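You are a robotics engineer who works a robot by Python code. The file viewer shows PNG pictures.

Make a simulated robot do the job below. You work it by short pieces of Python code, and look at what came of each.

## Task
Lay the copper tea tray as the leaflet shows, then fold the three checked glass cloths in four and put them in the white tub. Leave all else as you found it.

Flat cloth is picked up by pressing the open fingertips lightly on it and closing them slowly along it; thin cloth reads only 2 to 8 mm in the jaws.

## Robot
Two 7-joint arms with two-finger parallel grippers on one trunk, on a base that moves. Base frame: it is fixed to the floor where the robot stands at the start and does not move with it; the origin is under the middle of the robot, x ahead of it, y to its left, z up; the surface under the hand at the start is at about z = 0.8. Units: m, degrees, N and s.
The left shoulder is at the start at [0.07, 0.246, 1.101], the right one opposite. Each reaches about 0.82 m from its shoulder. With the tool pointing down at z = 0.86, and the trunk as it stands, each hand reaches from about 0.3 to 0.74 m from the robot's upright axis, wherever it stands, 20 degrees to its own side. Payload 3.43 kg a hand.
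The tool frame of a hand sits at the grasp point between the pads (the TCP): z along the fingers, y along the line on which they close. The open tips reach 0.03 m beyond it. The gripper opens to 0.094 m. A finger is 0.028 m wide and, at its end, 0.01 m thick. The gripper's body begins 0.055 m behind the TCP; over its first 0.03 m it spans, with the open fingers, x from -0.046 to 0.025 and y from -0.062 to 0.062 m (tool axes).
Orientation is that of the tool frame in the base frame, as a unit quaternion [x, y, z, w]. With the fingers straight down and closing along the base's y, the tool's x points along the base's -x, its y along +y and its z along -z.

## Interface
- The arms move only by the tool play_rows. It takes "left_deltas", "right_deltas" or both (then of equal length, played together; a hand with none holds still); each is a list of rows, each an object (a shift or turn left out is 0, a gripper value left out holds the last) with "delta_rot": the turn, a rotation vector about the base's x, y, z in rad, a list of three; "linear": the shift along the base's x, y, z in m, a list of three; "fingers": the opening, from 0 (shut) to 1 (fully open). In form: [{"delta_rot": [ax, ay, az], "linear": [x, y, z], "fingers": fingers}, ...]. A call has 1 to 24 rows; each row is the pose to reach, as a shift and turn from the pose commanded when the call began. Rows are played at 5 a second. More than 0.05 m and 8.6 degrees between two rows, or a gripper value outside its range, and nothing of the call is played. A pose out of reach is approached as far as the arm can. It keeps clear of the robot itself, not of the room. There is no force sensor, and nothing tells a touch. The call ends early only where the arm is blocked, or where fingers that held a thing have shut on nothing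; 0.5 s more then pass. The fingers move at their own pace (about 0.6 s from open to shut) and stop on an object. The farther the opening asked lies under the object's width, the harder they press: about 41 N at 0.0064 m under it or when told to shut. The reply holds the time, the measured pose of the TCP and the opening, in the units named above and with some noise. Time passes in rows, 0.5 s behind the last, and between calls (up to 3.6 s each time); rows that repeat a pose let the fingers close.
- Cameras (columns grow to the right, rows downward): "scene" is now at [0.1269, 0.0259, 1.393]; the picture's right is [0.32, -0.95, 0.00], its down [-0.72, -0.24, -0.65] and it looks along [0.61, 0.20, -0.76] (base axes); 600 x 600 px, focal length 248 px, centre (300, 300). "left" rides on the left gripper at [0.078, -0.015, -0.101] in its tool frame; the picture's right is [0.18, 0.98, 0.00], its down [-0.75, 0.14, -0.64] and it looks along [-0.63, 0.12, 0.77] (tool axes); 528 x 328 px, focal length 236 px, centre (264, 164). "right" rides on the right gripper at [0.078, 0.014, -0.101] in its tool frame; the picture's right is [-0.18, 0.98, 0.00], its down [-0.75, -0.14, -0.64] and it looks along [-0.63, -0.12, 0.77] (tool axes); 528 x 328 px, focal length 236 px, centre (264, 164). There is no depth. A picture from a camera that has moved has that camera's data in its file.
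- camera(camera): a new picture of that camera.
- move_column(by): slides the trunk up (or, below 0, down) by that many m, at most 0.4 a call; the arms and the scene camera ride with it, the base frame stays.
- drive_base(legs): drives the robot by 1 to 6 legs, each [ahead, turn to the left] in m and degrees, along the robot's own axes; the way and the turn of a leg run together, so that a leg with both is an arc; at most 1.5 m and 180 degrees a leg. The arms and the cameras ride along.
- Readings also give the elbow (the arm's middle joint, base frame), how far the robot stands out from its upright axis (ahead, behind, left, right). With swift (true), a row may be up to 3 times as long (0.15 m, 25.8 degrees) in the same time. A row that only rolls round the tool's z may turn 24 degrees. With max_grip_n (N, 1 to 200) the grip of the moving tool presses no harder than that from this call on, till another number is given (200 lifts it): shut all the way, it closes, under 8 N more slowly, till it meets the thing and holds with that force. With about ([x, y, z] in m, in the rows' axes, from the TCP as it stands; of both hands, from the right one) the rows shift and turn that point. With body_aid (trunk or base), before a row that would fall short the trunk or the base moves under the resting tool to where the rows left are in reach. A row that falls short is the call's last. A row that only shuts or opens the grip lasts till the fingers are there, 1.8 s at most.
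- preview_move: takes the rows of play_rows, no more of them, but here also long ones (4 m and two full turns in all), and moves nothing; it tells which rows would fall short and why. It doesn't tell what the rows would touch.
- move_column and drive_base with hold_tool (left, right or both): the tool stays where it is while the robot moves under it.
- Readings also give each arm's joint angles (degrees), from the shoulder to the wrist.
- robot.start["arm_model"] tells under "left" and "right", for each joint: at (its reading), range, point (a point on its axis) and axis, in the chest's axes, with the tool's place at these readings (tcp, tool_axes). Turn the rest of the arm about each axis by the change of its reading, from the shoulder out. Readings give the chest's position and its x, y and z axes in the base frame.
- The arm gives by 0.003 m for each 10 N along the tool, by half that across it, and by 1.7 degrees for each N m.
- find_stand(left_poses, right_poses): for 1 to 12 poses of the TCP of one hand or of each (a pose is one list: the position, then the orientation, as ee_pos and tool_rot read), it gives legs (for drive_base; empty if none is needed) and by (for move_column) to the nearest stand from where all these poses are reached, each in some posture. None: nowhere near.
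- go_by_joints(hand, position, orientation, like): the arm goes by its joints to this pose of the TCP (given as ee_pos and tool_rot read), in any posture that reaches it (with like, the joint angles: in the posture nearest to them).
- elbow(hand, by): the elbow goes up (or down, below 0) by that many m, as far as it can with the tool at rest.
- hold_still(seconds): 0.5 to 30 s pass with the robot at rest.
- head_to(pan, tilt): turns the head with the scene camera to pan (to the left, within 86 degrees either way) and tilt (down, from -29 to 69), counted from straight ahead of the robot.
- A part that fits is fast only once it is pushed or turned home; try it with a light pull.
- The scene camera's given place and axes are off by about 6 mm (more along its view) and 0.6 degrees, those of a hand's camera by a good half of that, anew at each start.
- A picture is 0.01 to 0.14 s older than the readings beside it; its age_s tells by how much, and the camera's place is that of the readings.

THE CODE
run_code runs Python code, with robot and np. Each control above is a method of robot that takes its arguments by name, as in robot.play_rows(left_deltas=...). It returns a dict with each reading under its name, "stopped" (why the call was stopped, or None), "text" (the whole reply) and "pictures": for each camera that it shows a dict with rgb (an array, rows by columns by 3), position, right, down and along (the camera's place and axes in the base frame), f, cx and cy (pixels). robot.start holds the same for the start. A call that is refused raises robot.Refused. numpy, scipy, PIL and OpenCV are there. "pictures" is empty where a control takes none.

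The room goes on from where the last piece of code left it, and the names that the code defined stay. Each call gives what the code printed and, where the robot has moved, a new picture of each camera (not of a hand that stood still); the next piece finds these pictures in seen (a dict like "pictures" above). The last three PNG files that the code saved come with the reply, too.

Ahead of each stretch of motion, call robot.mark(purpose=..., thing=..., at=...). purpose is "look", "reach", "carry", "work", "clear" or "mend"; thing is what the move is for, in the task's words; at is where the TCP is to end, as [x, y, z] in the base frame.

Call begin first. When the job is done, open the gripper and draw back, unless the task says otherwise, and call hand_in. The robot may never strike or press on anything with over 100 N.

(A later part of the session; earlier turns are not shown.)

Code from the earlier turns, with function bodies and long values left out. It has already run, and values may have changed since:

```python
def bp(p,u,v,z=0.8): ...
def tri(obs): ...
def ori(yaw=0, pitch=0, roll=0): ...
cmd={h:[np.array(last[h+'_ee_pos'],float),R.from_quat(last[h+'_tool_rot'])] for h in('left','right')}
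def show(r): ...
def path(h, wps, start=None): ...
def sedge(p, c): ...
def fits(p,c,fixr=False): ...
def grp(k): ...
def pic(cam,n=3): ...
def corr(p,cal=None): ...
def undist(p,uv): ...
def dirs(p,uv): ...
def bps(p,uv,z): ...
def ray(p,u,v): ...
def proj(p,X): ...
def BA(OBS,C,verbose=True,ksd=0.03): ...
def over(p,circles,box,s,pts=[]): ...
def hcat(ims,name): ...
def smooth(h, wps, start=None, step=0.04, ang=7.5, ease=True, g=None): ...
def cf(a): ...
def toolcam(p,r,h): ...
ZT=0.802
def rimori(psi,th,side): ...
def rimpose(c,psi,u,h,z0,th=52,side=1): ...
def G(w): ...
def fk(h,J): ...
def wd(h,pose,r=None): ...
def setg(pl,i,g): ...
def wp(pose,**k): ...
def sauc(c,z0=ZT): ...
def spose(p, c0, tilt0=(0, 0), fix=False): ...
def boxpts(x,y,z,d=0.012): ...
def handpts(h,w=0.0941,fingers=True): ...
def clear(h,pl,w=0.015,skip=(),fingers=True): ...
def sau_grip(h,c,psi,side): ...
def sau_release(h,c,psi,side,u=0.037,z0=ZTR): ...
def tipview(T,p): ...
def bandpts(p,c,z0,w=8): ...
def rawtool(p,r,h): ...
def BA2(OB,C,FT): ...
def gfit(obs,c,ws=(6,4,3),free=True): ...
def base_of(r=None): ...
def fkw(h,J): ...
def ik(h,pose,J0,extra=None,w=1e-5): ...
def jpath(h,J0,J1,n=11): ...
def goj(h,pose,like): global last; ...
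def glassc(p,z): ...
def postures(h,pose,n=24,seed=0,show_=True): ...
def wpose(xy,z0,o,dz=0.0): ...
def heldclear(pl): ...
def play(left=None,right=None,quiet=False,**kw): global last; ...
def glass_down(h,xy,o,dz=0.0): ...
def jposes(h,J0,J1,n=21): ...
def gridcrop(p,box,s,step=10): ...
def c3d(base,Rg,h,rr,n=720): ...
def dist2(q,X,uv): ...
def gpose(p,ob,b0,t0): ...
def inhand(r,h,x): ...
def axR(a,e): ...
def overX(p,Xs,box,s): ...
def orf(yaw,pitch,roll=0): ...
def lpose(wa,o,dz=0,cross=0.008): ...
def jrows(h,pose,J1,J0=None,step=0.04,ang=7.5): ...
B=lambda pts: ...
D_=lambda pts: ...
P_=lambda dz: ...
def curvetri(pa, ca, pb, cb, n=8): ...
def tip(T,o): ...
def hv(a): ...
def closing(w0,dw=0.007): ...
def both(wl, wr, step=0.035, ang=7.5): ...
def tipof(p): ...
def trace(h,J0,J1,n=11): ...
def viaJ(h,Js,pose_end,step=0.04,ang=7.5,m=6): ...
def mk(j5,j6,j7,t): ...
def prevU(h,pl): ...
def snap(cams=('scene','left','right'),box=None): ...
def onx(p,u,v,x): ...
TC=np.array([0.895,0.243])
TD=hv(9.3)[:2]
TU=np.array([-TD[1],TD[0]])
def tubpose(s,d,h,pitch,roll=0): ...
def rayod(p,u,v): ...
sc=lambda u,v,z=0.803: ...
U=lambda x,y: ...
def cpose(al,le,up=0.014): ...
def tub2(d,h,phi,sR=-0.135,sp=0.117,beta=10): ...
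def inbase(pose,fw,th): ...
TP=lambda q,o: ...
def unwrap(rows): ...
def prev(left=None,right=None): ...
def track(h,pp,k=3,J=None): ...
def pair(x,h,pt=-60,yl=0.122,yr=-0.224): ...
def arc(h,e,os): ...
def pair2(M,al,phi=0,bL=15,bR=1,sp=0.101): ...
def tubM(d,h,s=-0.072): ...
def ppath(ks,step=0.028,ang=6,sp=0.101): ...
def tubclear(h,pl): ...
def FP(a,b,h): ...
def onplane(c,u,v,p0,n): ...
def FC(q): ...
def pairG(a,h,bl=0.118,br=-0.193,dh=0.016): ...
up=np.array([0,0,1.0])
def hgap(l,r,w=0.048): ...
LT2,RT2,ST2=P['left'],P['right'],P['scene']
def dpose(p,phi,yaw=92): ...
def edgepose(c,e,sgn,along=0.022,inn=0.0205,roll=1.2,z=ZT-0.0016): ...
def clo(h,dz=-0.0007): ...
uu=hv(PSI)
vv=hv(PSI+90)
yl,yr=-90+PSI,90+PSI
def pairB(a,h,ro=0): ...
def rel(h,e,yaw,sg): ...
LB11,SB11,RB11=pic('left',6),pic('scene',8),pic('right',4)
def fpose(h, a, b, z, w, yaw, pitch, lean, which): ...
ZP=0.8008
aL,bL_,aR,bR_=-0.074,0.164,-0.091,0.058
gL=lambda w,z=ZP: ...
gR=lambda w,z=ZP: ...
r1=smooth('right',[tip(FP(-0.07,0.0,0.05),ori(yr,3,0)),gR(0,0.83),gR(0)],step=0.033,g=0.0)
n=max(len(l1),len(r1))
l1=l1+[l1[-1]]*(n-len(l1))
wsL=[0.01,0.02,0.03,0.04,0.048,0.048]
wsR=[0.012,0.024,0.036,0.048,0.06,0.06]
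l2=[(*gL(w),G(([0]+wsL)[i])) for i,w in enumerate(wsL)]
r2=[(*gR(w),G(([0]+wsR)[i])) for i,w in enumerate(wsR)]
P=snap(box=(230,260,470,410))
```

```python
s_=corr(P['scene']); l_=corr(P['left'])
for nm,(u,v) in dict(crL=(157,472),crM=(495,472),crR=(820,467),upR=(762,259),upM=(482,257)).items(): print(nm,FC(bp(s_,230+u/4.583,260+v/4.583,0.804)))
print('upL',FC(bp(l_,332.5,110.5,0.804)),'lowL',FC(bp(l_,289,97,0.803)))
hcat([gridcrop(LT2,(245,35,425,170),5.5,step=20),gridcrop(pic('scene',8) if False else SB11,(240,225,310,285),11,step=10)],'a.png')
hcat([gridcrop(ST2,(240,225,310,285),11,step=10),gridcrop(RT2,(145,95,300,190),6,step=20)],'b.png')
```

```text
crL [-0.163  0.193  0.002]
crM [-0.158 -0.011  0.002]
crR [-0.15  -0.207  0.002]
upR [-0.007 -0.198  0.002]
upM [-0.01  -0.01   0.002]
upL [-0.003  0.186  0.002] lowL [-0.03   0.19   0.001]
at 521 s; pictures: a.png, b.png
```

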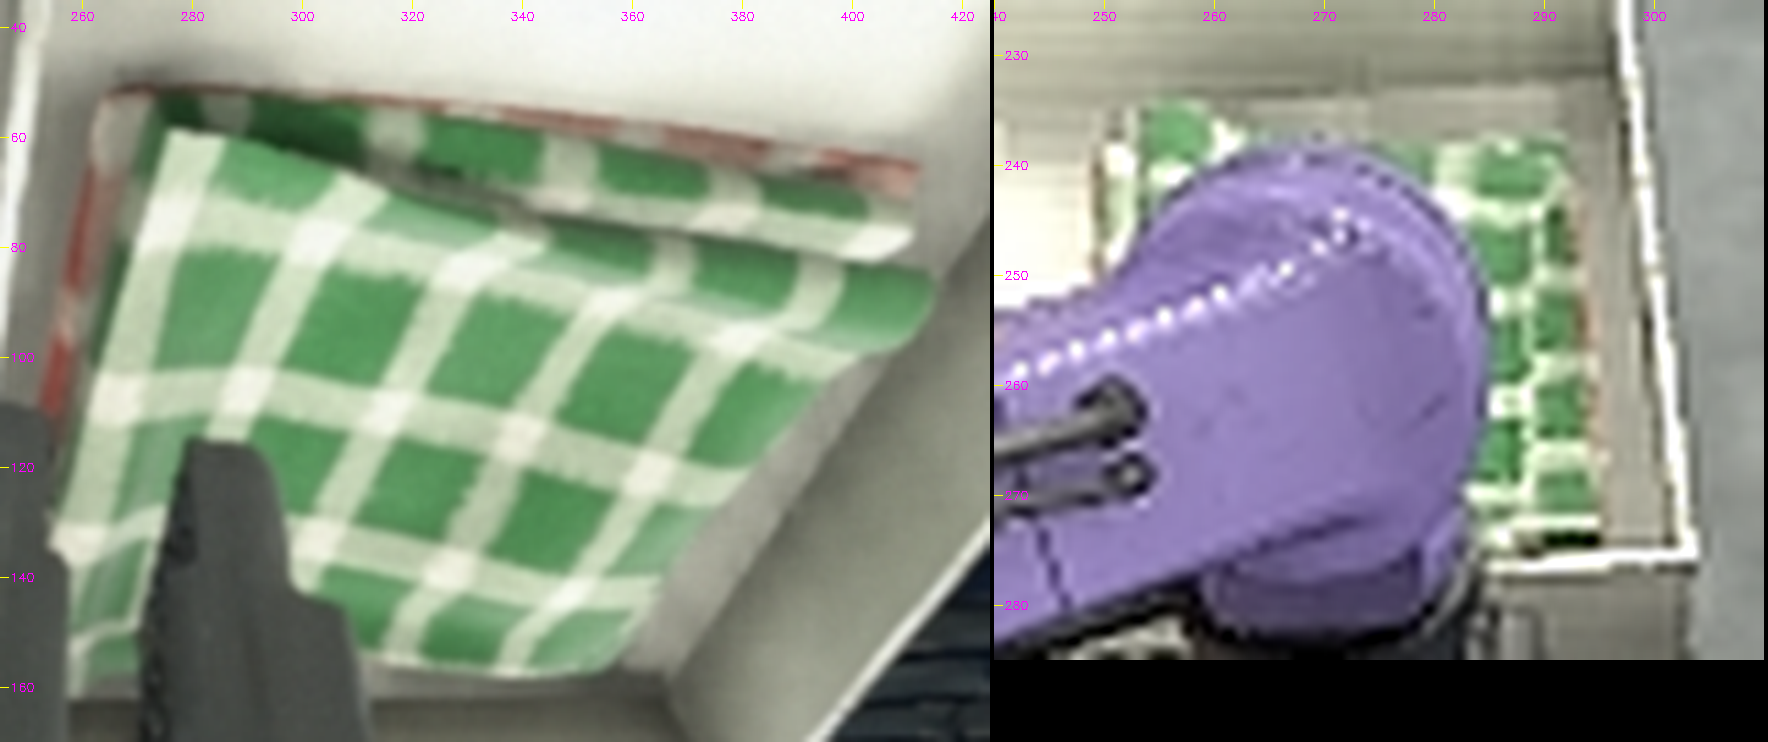

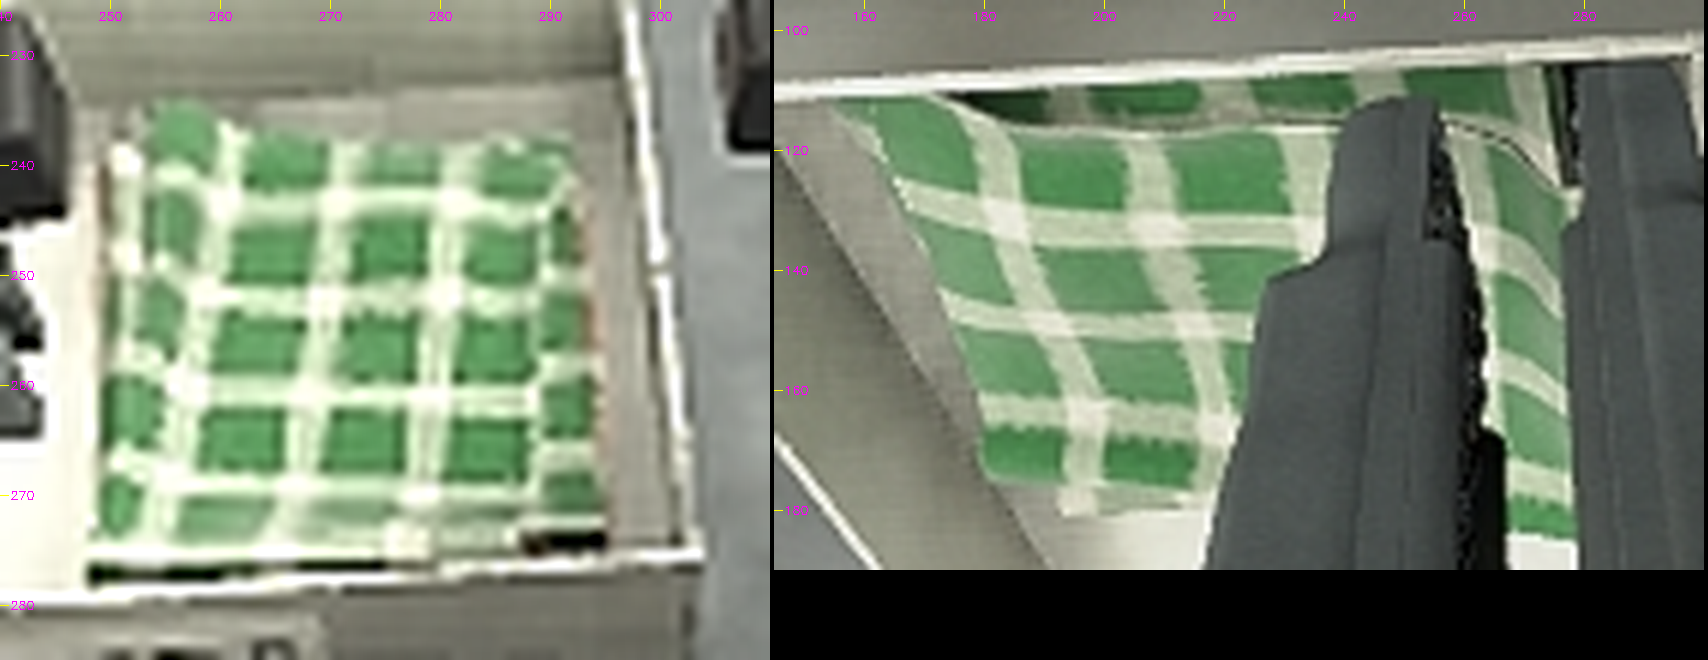

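```python
l_,s_,r_=corr(LT2),corr(ST2),corr(RT2)
def TT(X): return np.round([(X[:2]-TC)@TU,(X[:2]-TC)@TD,X[2]-ZT],3)
for a,b,c_ in (((379,96),(260,243),(197,165)),((357,90),(258.5,252),(219,166)),((330,84),(257,260.5),None),((302,77),(255.5,268),None),((275,75),(254.5,274),None),((363,122),(270.5,243.5),(187.5,149)),((339,115),(269.5,252),(214,149)),((315,110),(268,261),None),((288,106),(266.5,269),None),((266,107),(265,274),None),((347,143),(281,243.5),(183,131)),((327,138),(280,252),(209,133))):
    o=[(l_,*a),(s_,*b)]+([(r_,*c_)] if c_ else []); X,e=tri(o); print(TT(X),np.round(e,4))
```

```text
[-0.038  0.066  0.015] [0.0008 0.0011 0.0004]
[-0.032  0.028  0.012] [0.0022 0.0014 0.0012]
[-0.027 -0.014  0.014] [0.0012 0.0012]
[-0.022 -0.052  0.017] [0.0009 0.0009]
[-0.019 -0.087  0.026] [0.0024 0.0024]
[-0.078  0.063  0.016] [0.0017 0.0032 0.0027]
[-0.072  0.022  0.012] [0.0009 0.0017 0.0011]
[-0.065 -0.02   0.014] [0.0008 0.0008]
[-0.06  -0.06   0.019] [0.0002 0.0002]
[-0.055 -0.092  0.031] [0.0007 0.0007]
[-0.116  0.053  0.02 ] [0.0015 0.0024 0.0016]
[-0.11   0.015  0.017] [0.0011 0.0012 0.0009]
at 521 s; pictures: none, as the robot has not moved
```

```python
ALB=184.0; MB=FP(-0.091,-0.006,0); SPB=0.098
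gl,gr=pair2(MB,ALB,0,16.5,1,SPB); gl=(gl[0]+[0,0,0.0018],gl[1]); gr=(gr[0]+[0,0,-0.0013],gr[1])
pL,oL_=cmd['left']; pR,oR_=cmd['right']
l1=smooth('left',[(pL+0.035*up-0.004*uu,oL_),tip(FP(-0.13,0.11,0.07),ori(-42,16)),(gl[0]+0.045*up,gl[1]),gl],step=0.03,ang=7.5,g=G(0.048))
r1=smooth('right',[(pR+0.035*up-0.006*vv,oR_),tip(FP(-0.035,0.0,0.06),ori(140,2)),(gr[0]+0.045*up,gr[1]),gr],step=0.03,ang=7.5,g=G(0.048))
r1=[(q,o,(None if i<2 else g)) for i,(q,o,g) in enumerate(r1)]
print(len(l1),len(r1),[float(x) for x in hgap(l1,r1)])
r=prev(left=l1,right=r1); clear('left',l1); print(tubclear('left',l1),tubclear('right',r1)); track('left',l1,4); track('right',r1,4)
```

```text
16 16 [0.041, 0.044, 0.045, 0.049, 0.055, 0.063, 0.073, 0.075, 0.064, 0.052, 0.043, 0.037, 0.034, 0.034, 0.034, 0.034]
every row is in reach
left clear {} wd 0.377 0.477 n 16
0.0858 0.094
left 0 [ 64.  27.  95.  93. -83. -87.  -8.] 0.0 [0.42 0.41 1.08]
left 4 [ 66.  29.  93. 110. -90. -88.  33.] 0.0 [0.42 0.42 1.09]
left 8 [ 66.  21.  89. 115. -98. -96.  81.] 0.0 [0.44 0.39 1.09]
left 12 [  65.    1.   85.  101.  -97. -107.  121.] 0.0 [0.47 0.29 1.08]
left 15 [  61.   -4.   81.   92. -103. -103.  125.] 0.0 [0.46 0.26 1.06]
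right 0 [ 87.  35.  67. 106.  58.  75. 152.] 0.0 [ 0.59 -0.31  1.18]
right 4 [ 94.  40.  64. 108.  65.  76. 120.] 0.0 [ 0.58 -0.33  1.21]
right 8 [ 98.  42.  60. 108.  69.  76.  87.] 0.0 [ 0.57 -0.35  1.22]
right 12 [ 99.  41.  57. 108.  69.  73.  60.] 0.0 [ 0.57 -0.34  1.22]
right 15 [ 94.  38.  55. 104.  67.  68.  56.] 0.0 [ 0.58 -0.33  1.2 ]
at 521 s; pictures: scene
```

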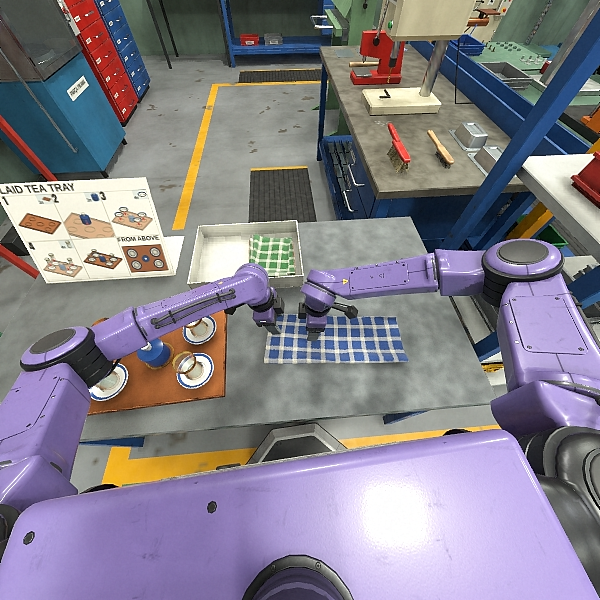

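```python
robot.mark(purpose='reach',thing='blue checked glass cloth',at=[float(x) for x in gr[0]])
r=play(left=l1,right=r1)
P=snap(('left','right'))
```

```text
t 524.5 stopped None
  left [0.5517, -0.0647, 0.8345] err [-0.0004  0.0001  0.0019] 0.2deg w 0.0482 J [61.6, -4.1, 80.6, 92.2, -102.7, -103.4, 125.9] el [0.461, 0.262, 1.061]
  right [0.6585, -0.0553, 0.8328] err [-0.0003  0.002   0.0021] 0.2deg w 0.0484 J [94.3, 37.7, 54.9, 104.5, 67.4, 68.0, 56.0] el [0.582, -0.326, 1.203]
at 524 s; pictures: scene, right, left, l.png, r.png
```

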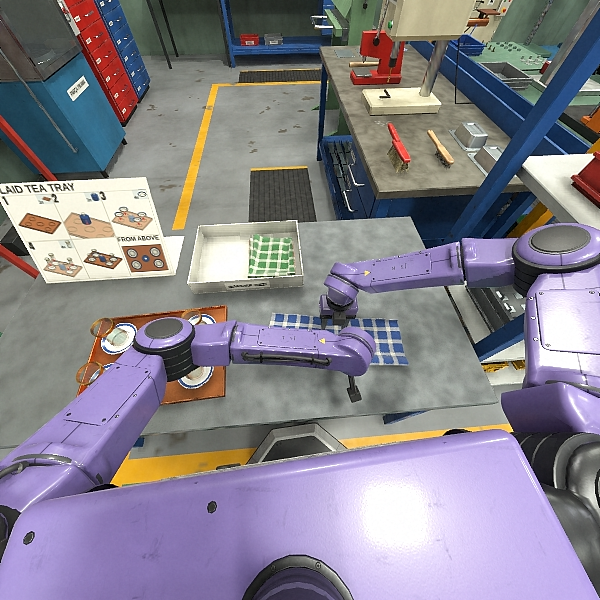

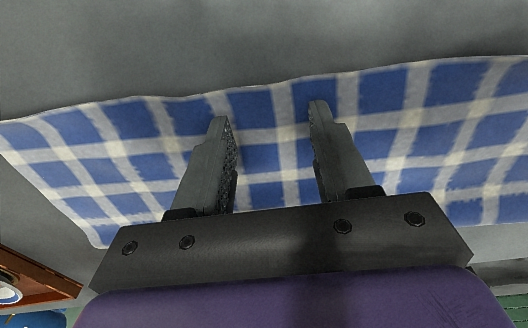

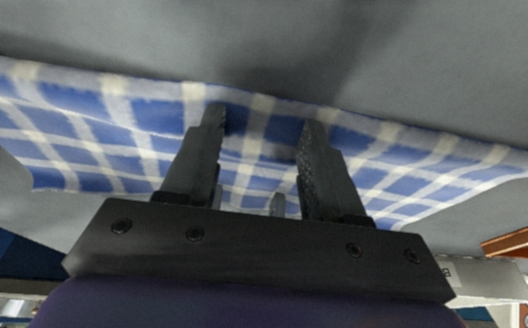

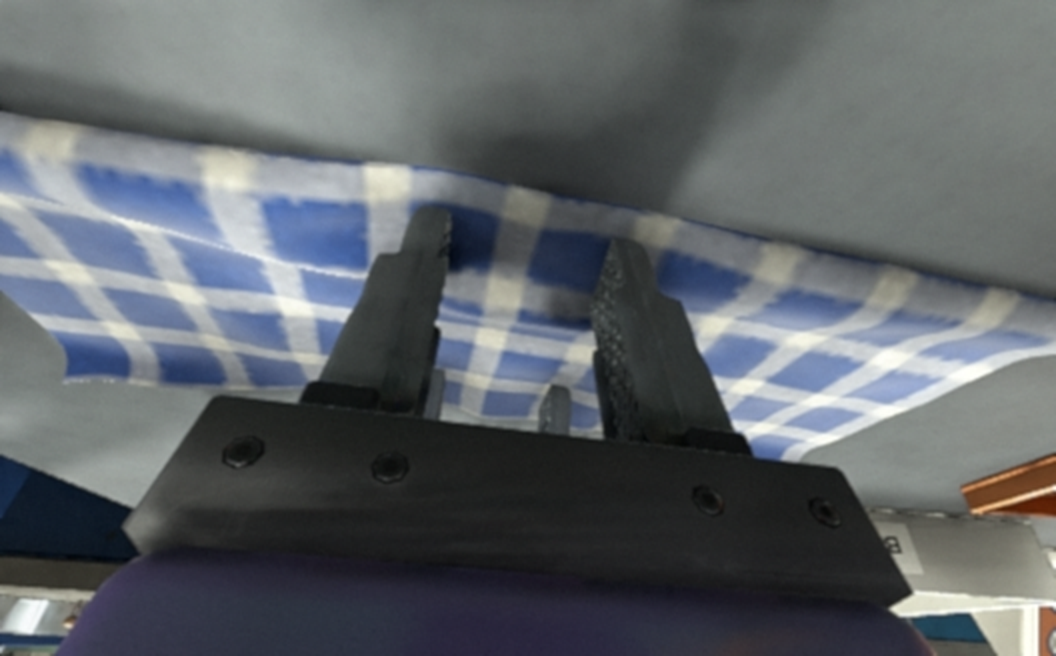

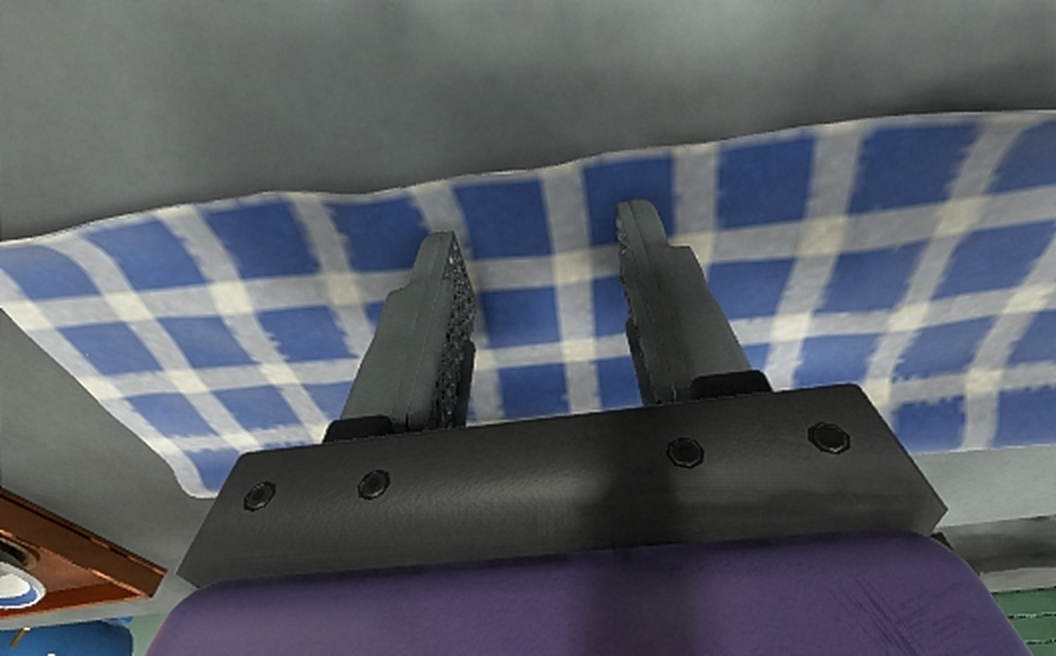

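```python
r=play(left=path('left',closing(0.048)),right=path('right',closing(0.048)))
P=snap(('left','right'))
```

```text
t 532.0 stopped None
  left [0.5511, -0.0639, 0.8345] err [-0.001   0.0009  0.0019] 0.5deg w 0.0028 J [61.8, -3.7, 80.4, 92.8, -103.0, -102.7, 125.5] el [0.462, 0.264, 1.062]
  right [0.6577, -0.0548, 0.833] err [-0.0011  0.0025  0.0023] 0.5deg w 0.009 J [94.4, 37.8, 54.9, 105.0, 67.0, 67.8, 56.4] el [0.581, -0.327, 1.203]
at 532 s; pictures: scene, right, left, l.png, r.png
```

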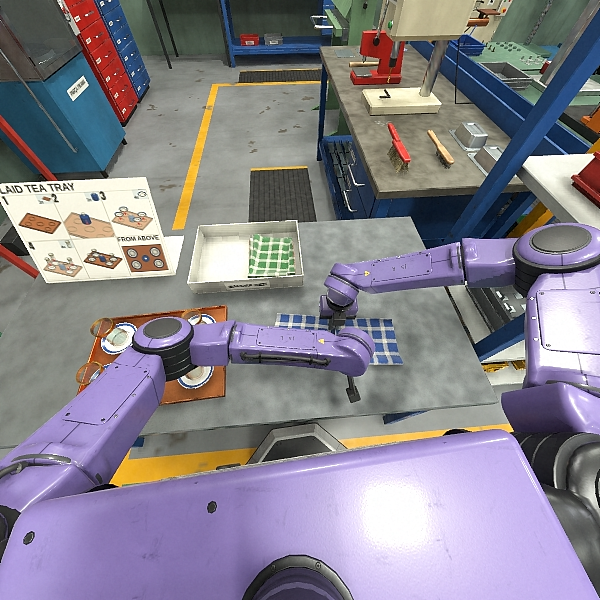

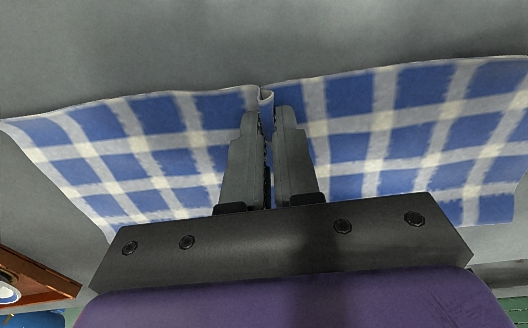

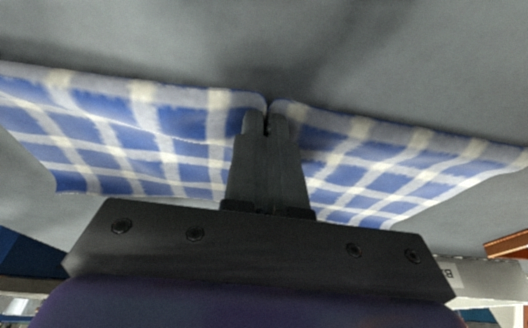

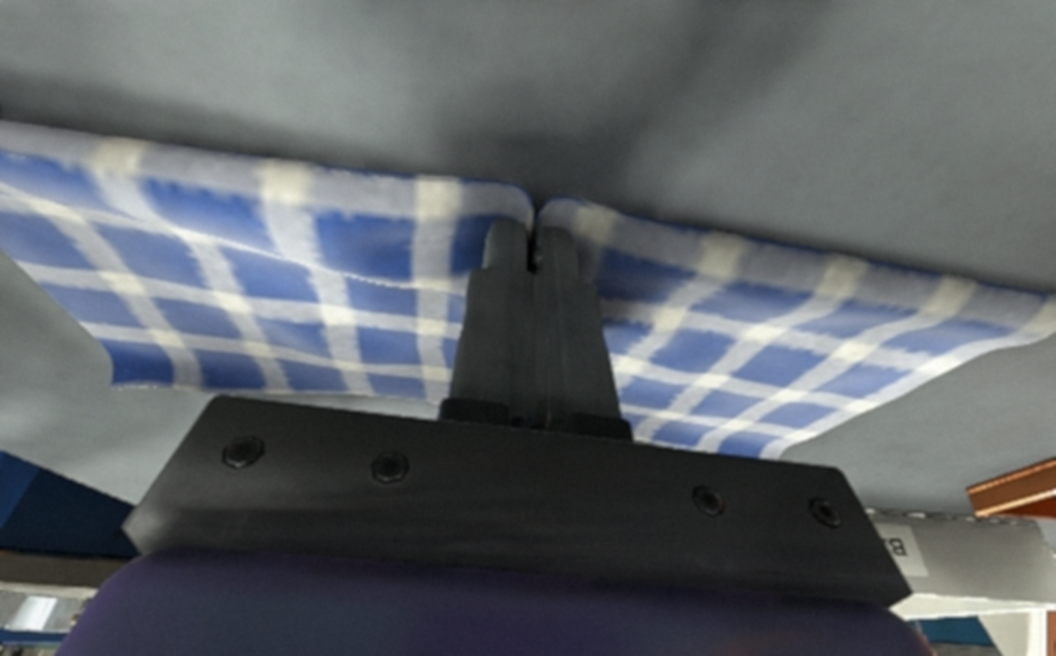

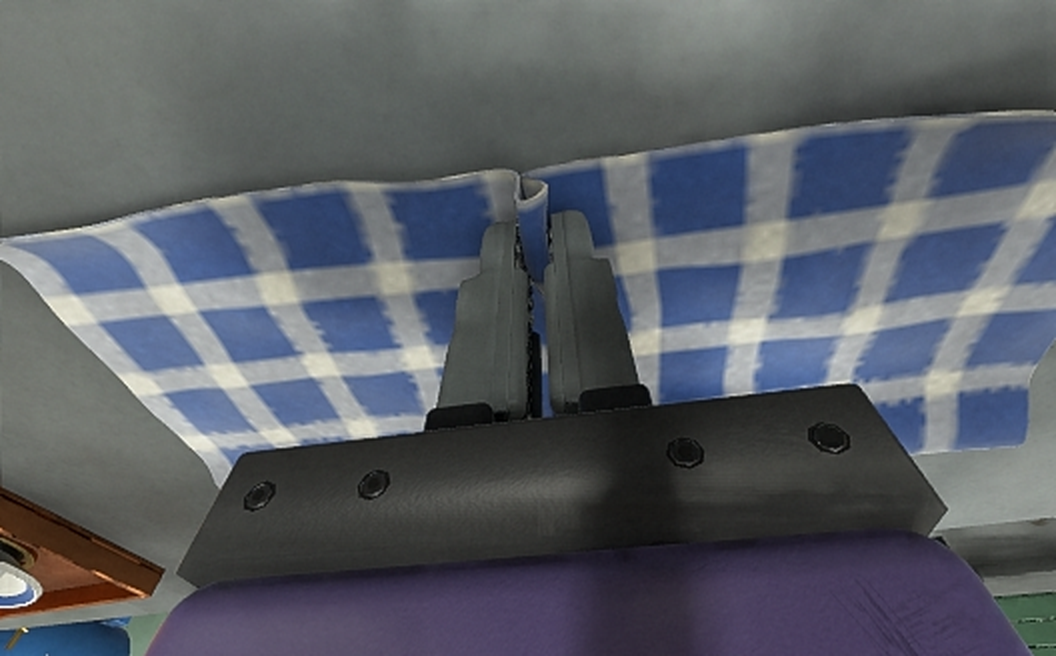

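```python
q,o=cmd['right']; sh=-0.0062*vv
op=[dict(g=G(w),n=1) for w in (0.018,0.028,0.038,0.048)]+[dict(n=1),dict(p=q+0.008*up,n=1),dict(p=q+0.008*up+sh,n=1),dict(p=q+sh,n=2)]
robot.mark(purpose='mend',thing='blue checked glass cloth',at=[float(x) for x in q+sh])
r=play(right=path('right',op))
P=snap(('right',))
```

```text
t 535.2 stopped None
  left [0.5512, -0.064, 0.8345] err [-0.0009  0.0008  0.0019] 0.5deg w 0.0028 J [61.8, -3.7, 80.4, 92.8, -102.9, -102.8, 125.5] el [0.462, 0.264, 1.062]
  right [0.6583, -0.0612, 0.8327] err [-0.0009  0.0023  0.002 ] 0.3deg w 0.0479 J [94.6, 38.8, 54.5, 105.4, 66.8, 67.8, 56.2] el [0.58, -0.332, 1.204]
at 535 s; pictures: scene, right, r.png
```

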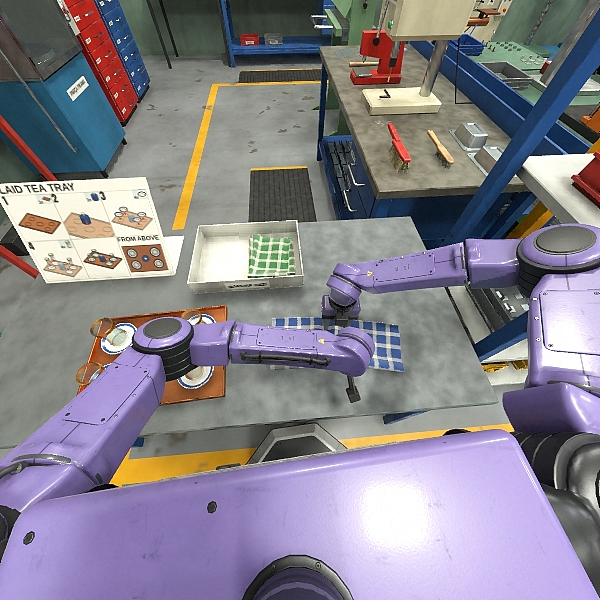

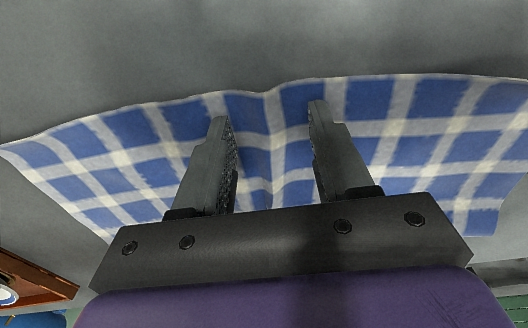

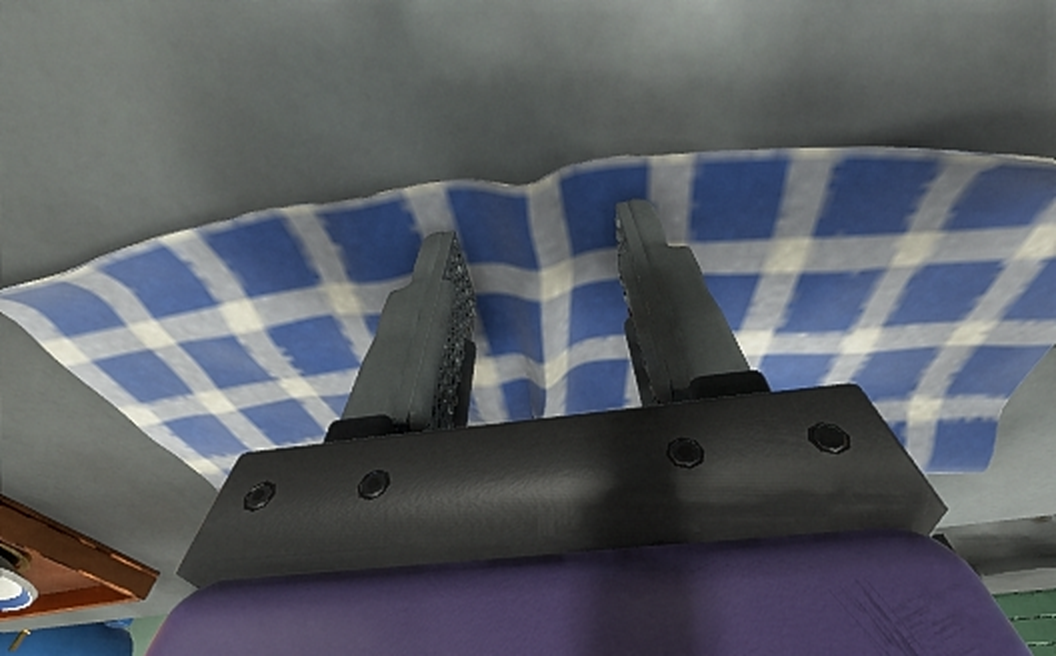

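```python
r=play(right=path('right',closing(0.048)))
P=snap(('left','right'))
```

```text
t 542.7 stopped None
  left [0.5511, -0.0639, 0.8345] err [-0.001   0.0009  0.0019] 0.5deg w 0.0028 J [61.8, -3.7, 80.4, 92.8, -103.0, -102.8, 125.5] el [0.462, 0.264, 1.062]
  right [0.6581, -0.0611, 0.8329] err [-0.0011  0.0024  0.0022] 0.4deg w 0.0042 J [94.6, 39.0, 54.5, 105.5, 66.9, 67.5, 56.0] el [0.579, -0.333, 1.204]
at 543 s; pictures: scene, right, l.png, r.png
```

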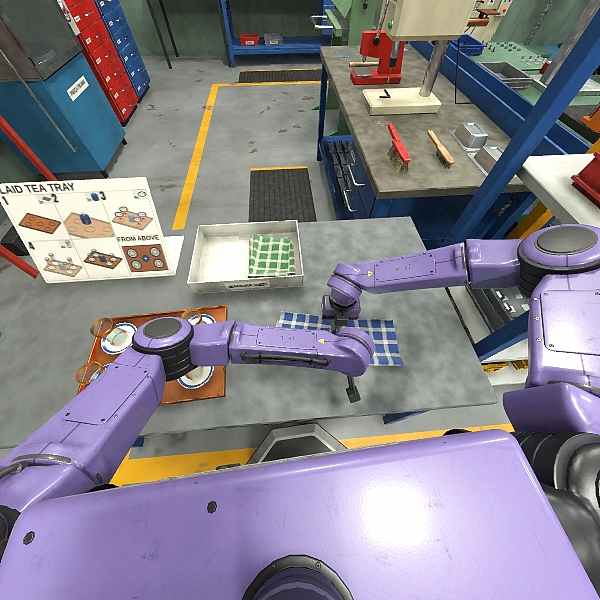

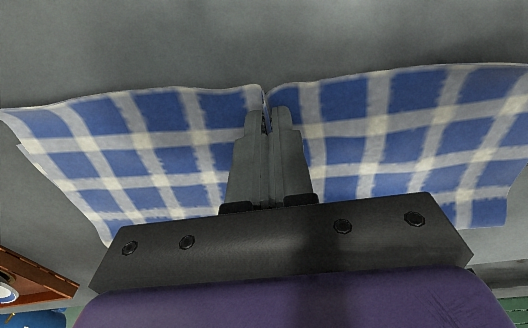

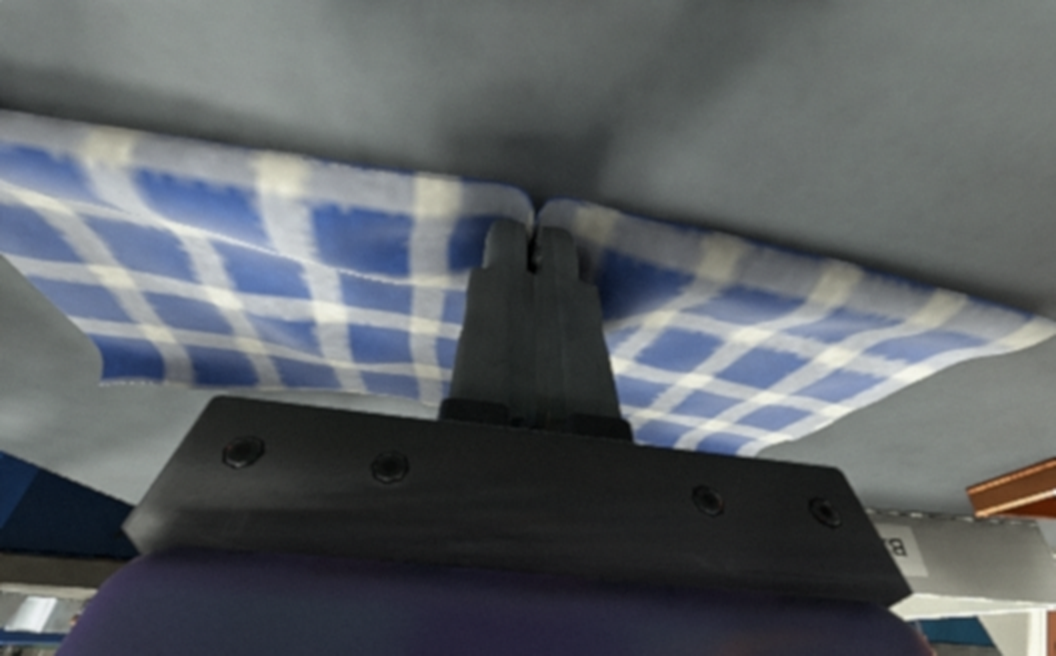

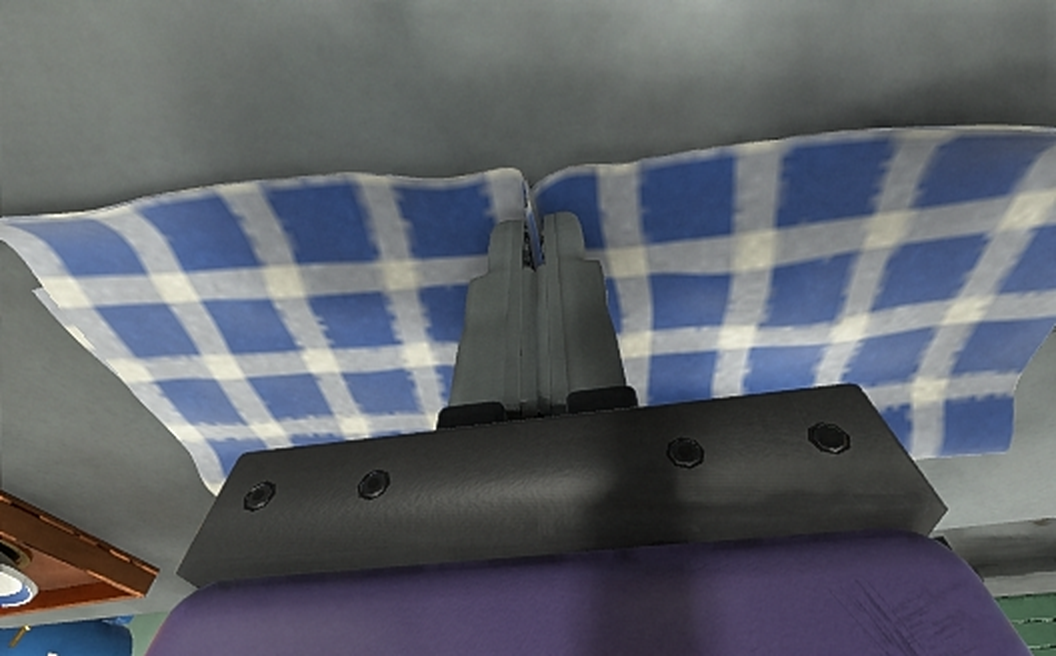

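```python
tL,tR=TP(*cmd['left']),TP(*cmd['right']); M0=(tL+tR)/2; dv=tL-tR; al0=np.degrees(np.arctan2(dv[1],dv[0]))%360; SPB=float(np.linalg.norm(dv[:2])); print(M0,al0,SPB)
ks=[(M0,al0,0,16.5,1),([M0[0],M0[1],ZT+0.19],al0-1,0,16.5,1),([0.625,-0.025,ZT+0.24],160,0,15.5,2),([0.675,0.055,ZT+0.268],129,10,14,4.5),(tubM(-0.17,0.275),99.3,30,11,8)]
pl_,pr_=ppath(ks,sp=SPB); print(len(pl_),pl_[0][0]-cmd['left'][0],pr_[0][0]-cmd['right'][0])
r=prev(left=pl_,right=pr_); JL=track('left',pl_,5); JR=track('right',pr_,5); print(min(hgap(pl_,pr_,0.004)))
if 'every row' in r['text']:
    robot.mark(purpose='carry',thing='blue checked glass cloth',at=[float(x) for x in pr_[-1][0]])
    r=play(left=pl_[:3],right=pr_[:3])
    P=snap(('left','right'))
```

```text
[ 0.6096 -0.0639  0.8023] 180.37654927470365 0.09808787812822432
23 [-0.      0.0006  0.0174] [ 0.     -0.0001  0.0205]
every row is in reach
left 0 [  63.   -3.   82.   95. -101. -104.  123.] 0.0 [0.46 0.27 1.07]
left 5 [  78.   -3.   92.  103.  -78. -118.  131.] 0.0 [0.49 0.27 1.14]
left 10 [  80.    9.  106.  111.  -65. -125.  106.] 0.0 [0.48 0.34 1.16]
left 15 [  74.   20.  118.  109.  -63. -134.   66.] 0.0 [0.46 0.39 1.14]
left 20 [  62.   24.  133.  108.  -83. -130.   18.] 0.0 [0.43 0.41 1.09]
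left 22 [  58.   25.  137.  107.  -89. -124.    2.] 0.0 [0.42 0.41 1.08]
right 0 [ 97.  40.  55. 107.  68.  70.  58.] 0.0 [ 0.58 -0.34  1.21]
right 5 [113.  46.  60. 115.  76.  86.  50.] 0.0 [ 0.55 -0.37  1.28]
right 10 [119.  42.  66. 108.  83.  96.  64.] 0.0 [ 0.55 -0.35  1.31]
right 15 [117.  39.  72. 103.  83.  88.  96.] 0.0 [ 0.56 -0.33  1.3 ]
right 20 [115.  32.  74. 104.  67.  78. 136.] 0.0 [ 0.57 -0.3   1.3 ]
right 22 [115.  27.  73. 103.  60.  78. 147.] 0.0 [ 0.57 -0.28  1.31]
0.034
t 544.0 stopped None
  left [0.5521, -0.0633, 0.9046] err [0.0001 0.0005 0.0004] 0.3deg w 0.0028 J [68.4, -2.9, 85.9, 99.6, -92.0, -111.2, 127.0] el [0.476, 0.271, 1.094]
  right [0.6588, -0.062, 0.9052] err [-0.0004  0.0019 -0.0003] 0.4deg w 0.0042 J [103.7, 42.8, 56.8, 111.5, 70.9, 76.0, 56.0] el [0.568, -0.35, 1.24]
at 544 s; pictures: scene, right, left, l.png, r.png
```

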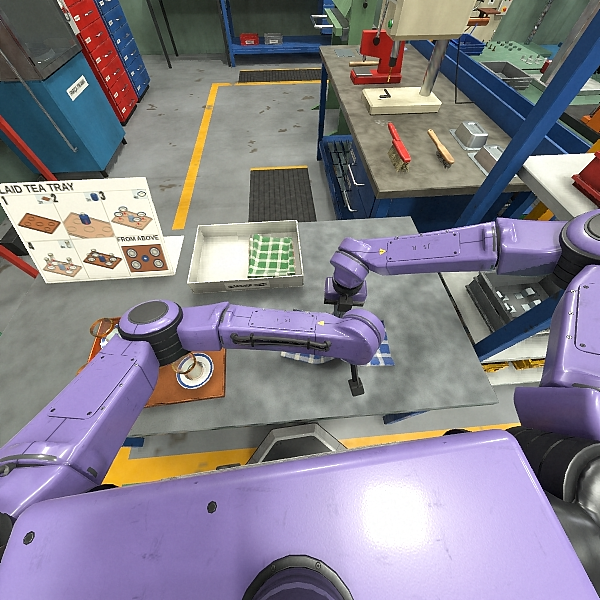

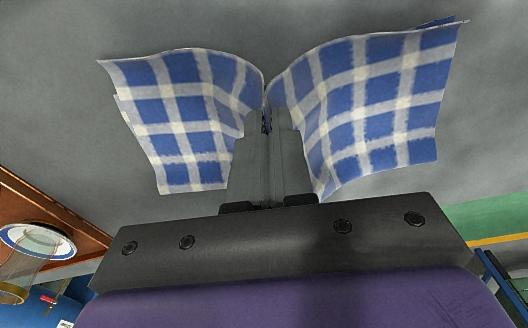

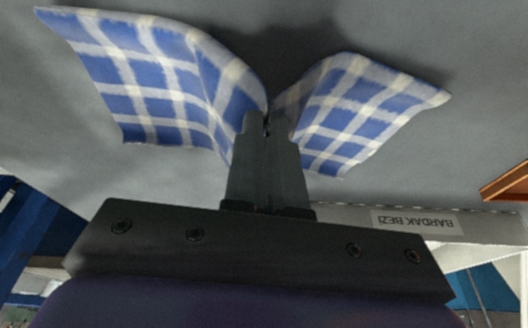

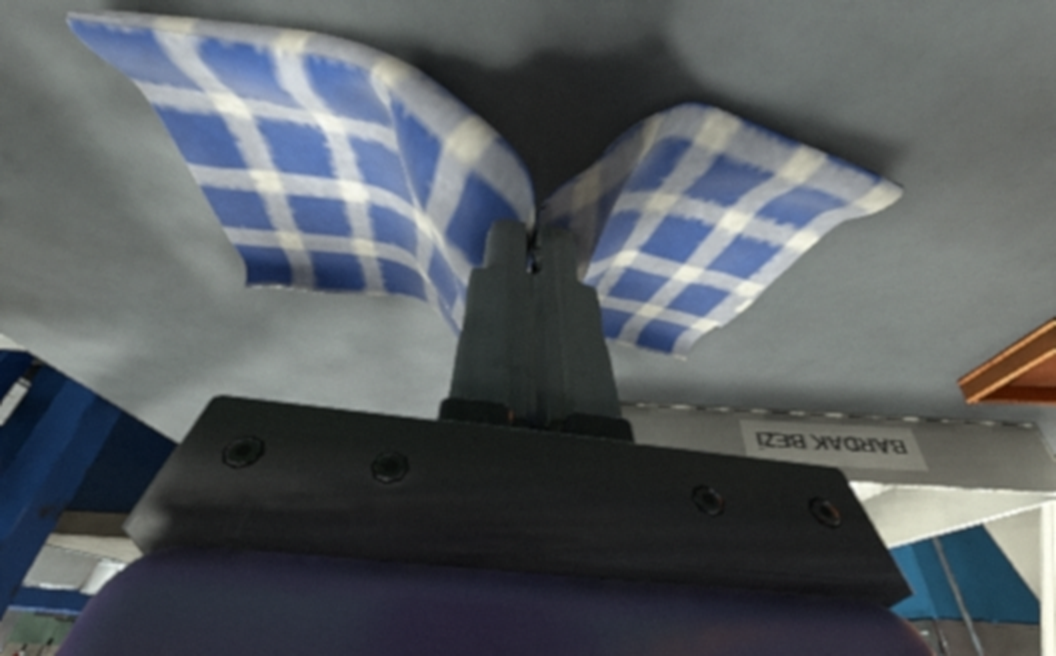

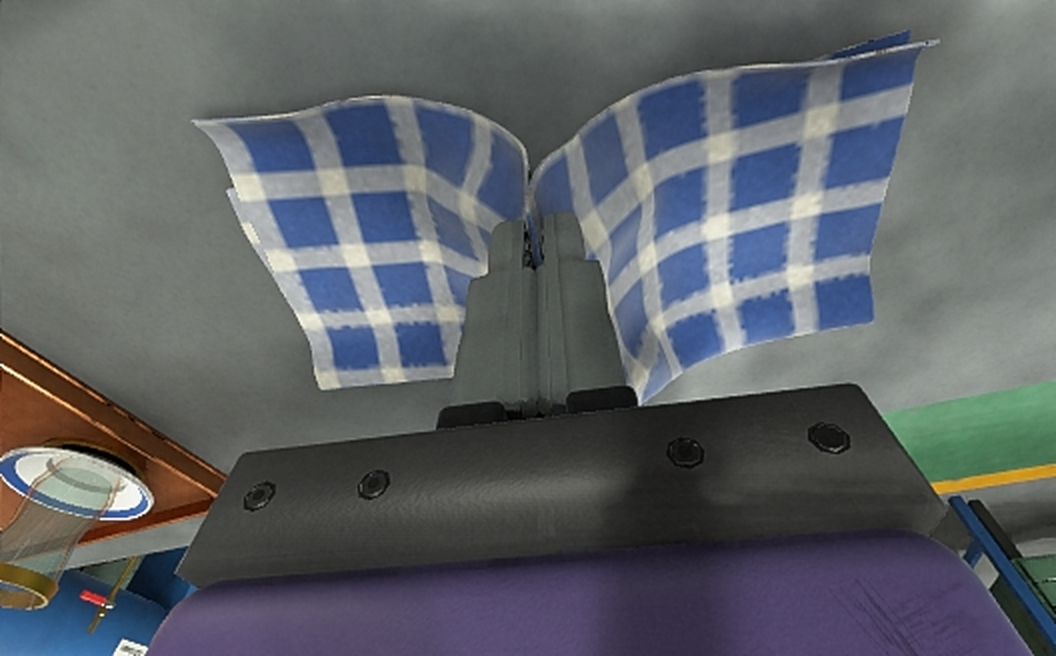

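```python
r=play(left=pl_[3:],right=pr_[3:])
P=snap(box=(170,180,370,340))
```

```text
t 548.6 stopped None
  left [0.7157, 0.1969, 1.1026] err [0.0002 0.0008 0.0001] 0.2deg w 0.0028 J [69.1, 33.8, 123.7, 107.5, -86.1, -110.3, 1.2] el [0.415, 0.447, 1.128]
  right [0.7326, 0.0914, 1.1025] err [-0.0002  0.0018 -0.0002] 0.4deg w 0.0042 J [114.2, 27.5, 73.8, 103.1, 59.3, 78.3, 148.1] el [0.576, -0.277, 1.306]
at 549 s; pictures: scene, right, left, s.png, l.png, r.png
```

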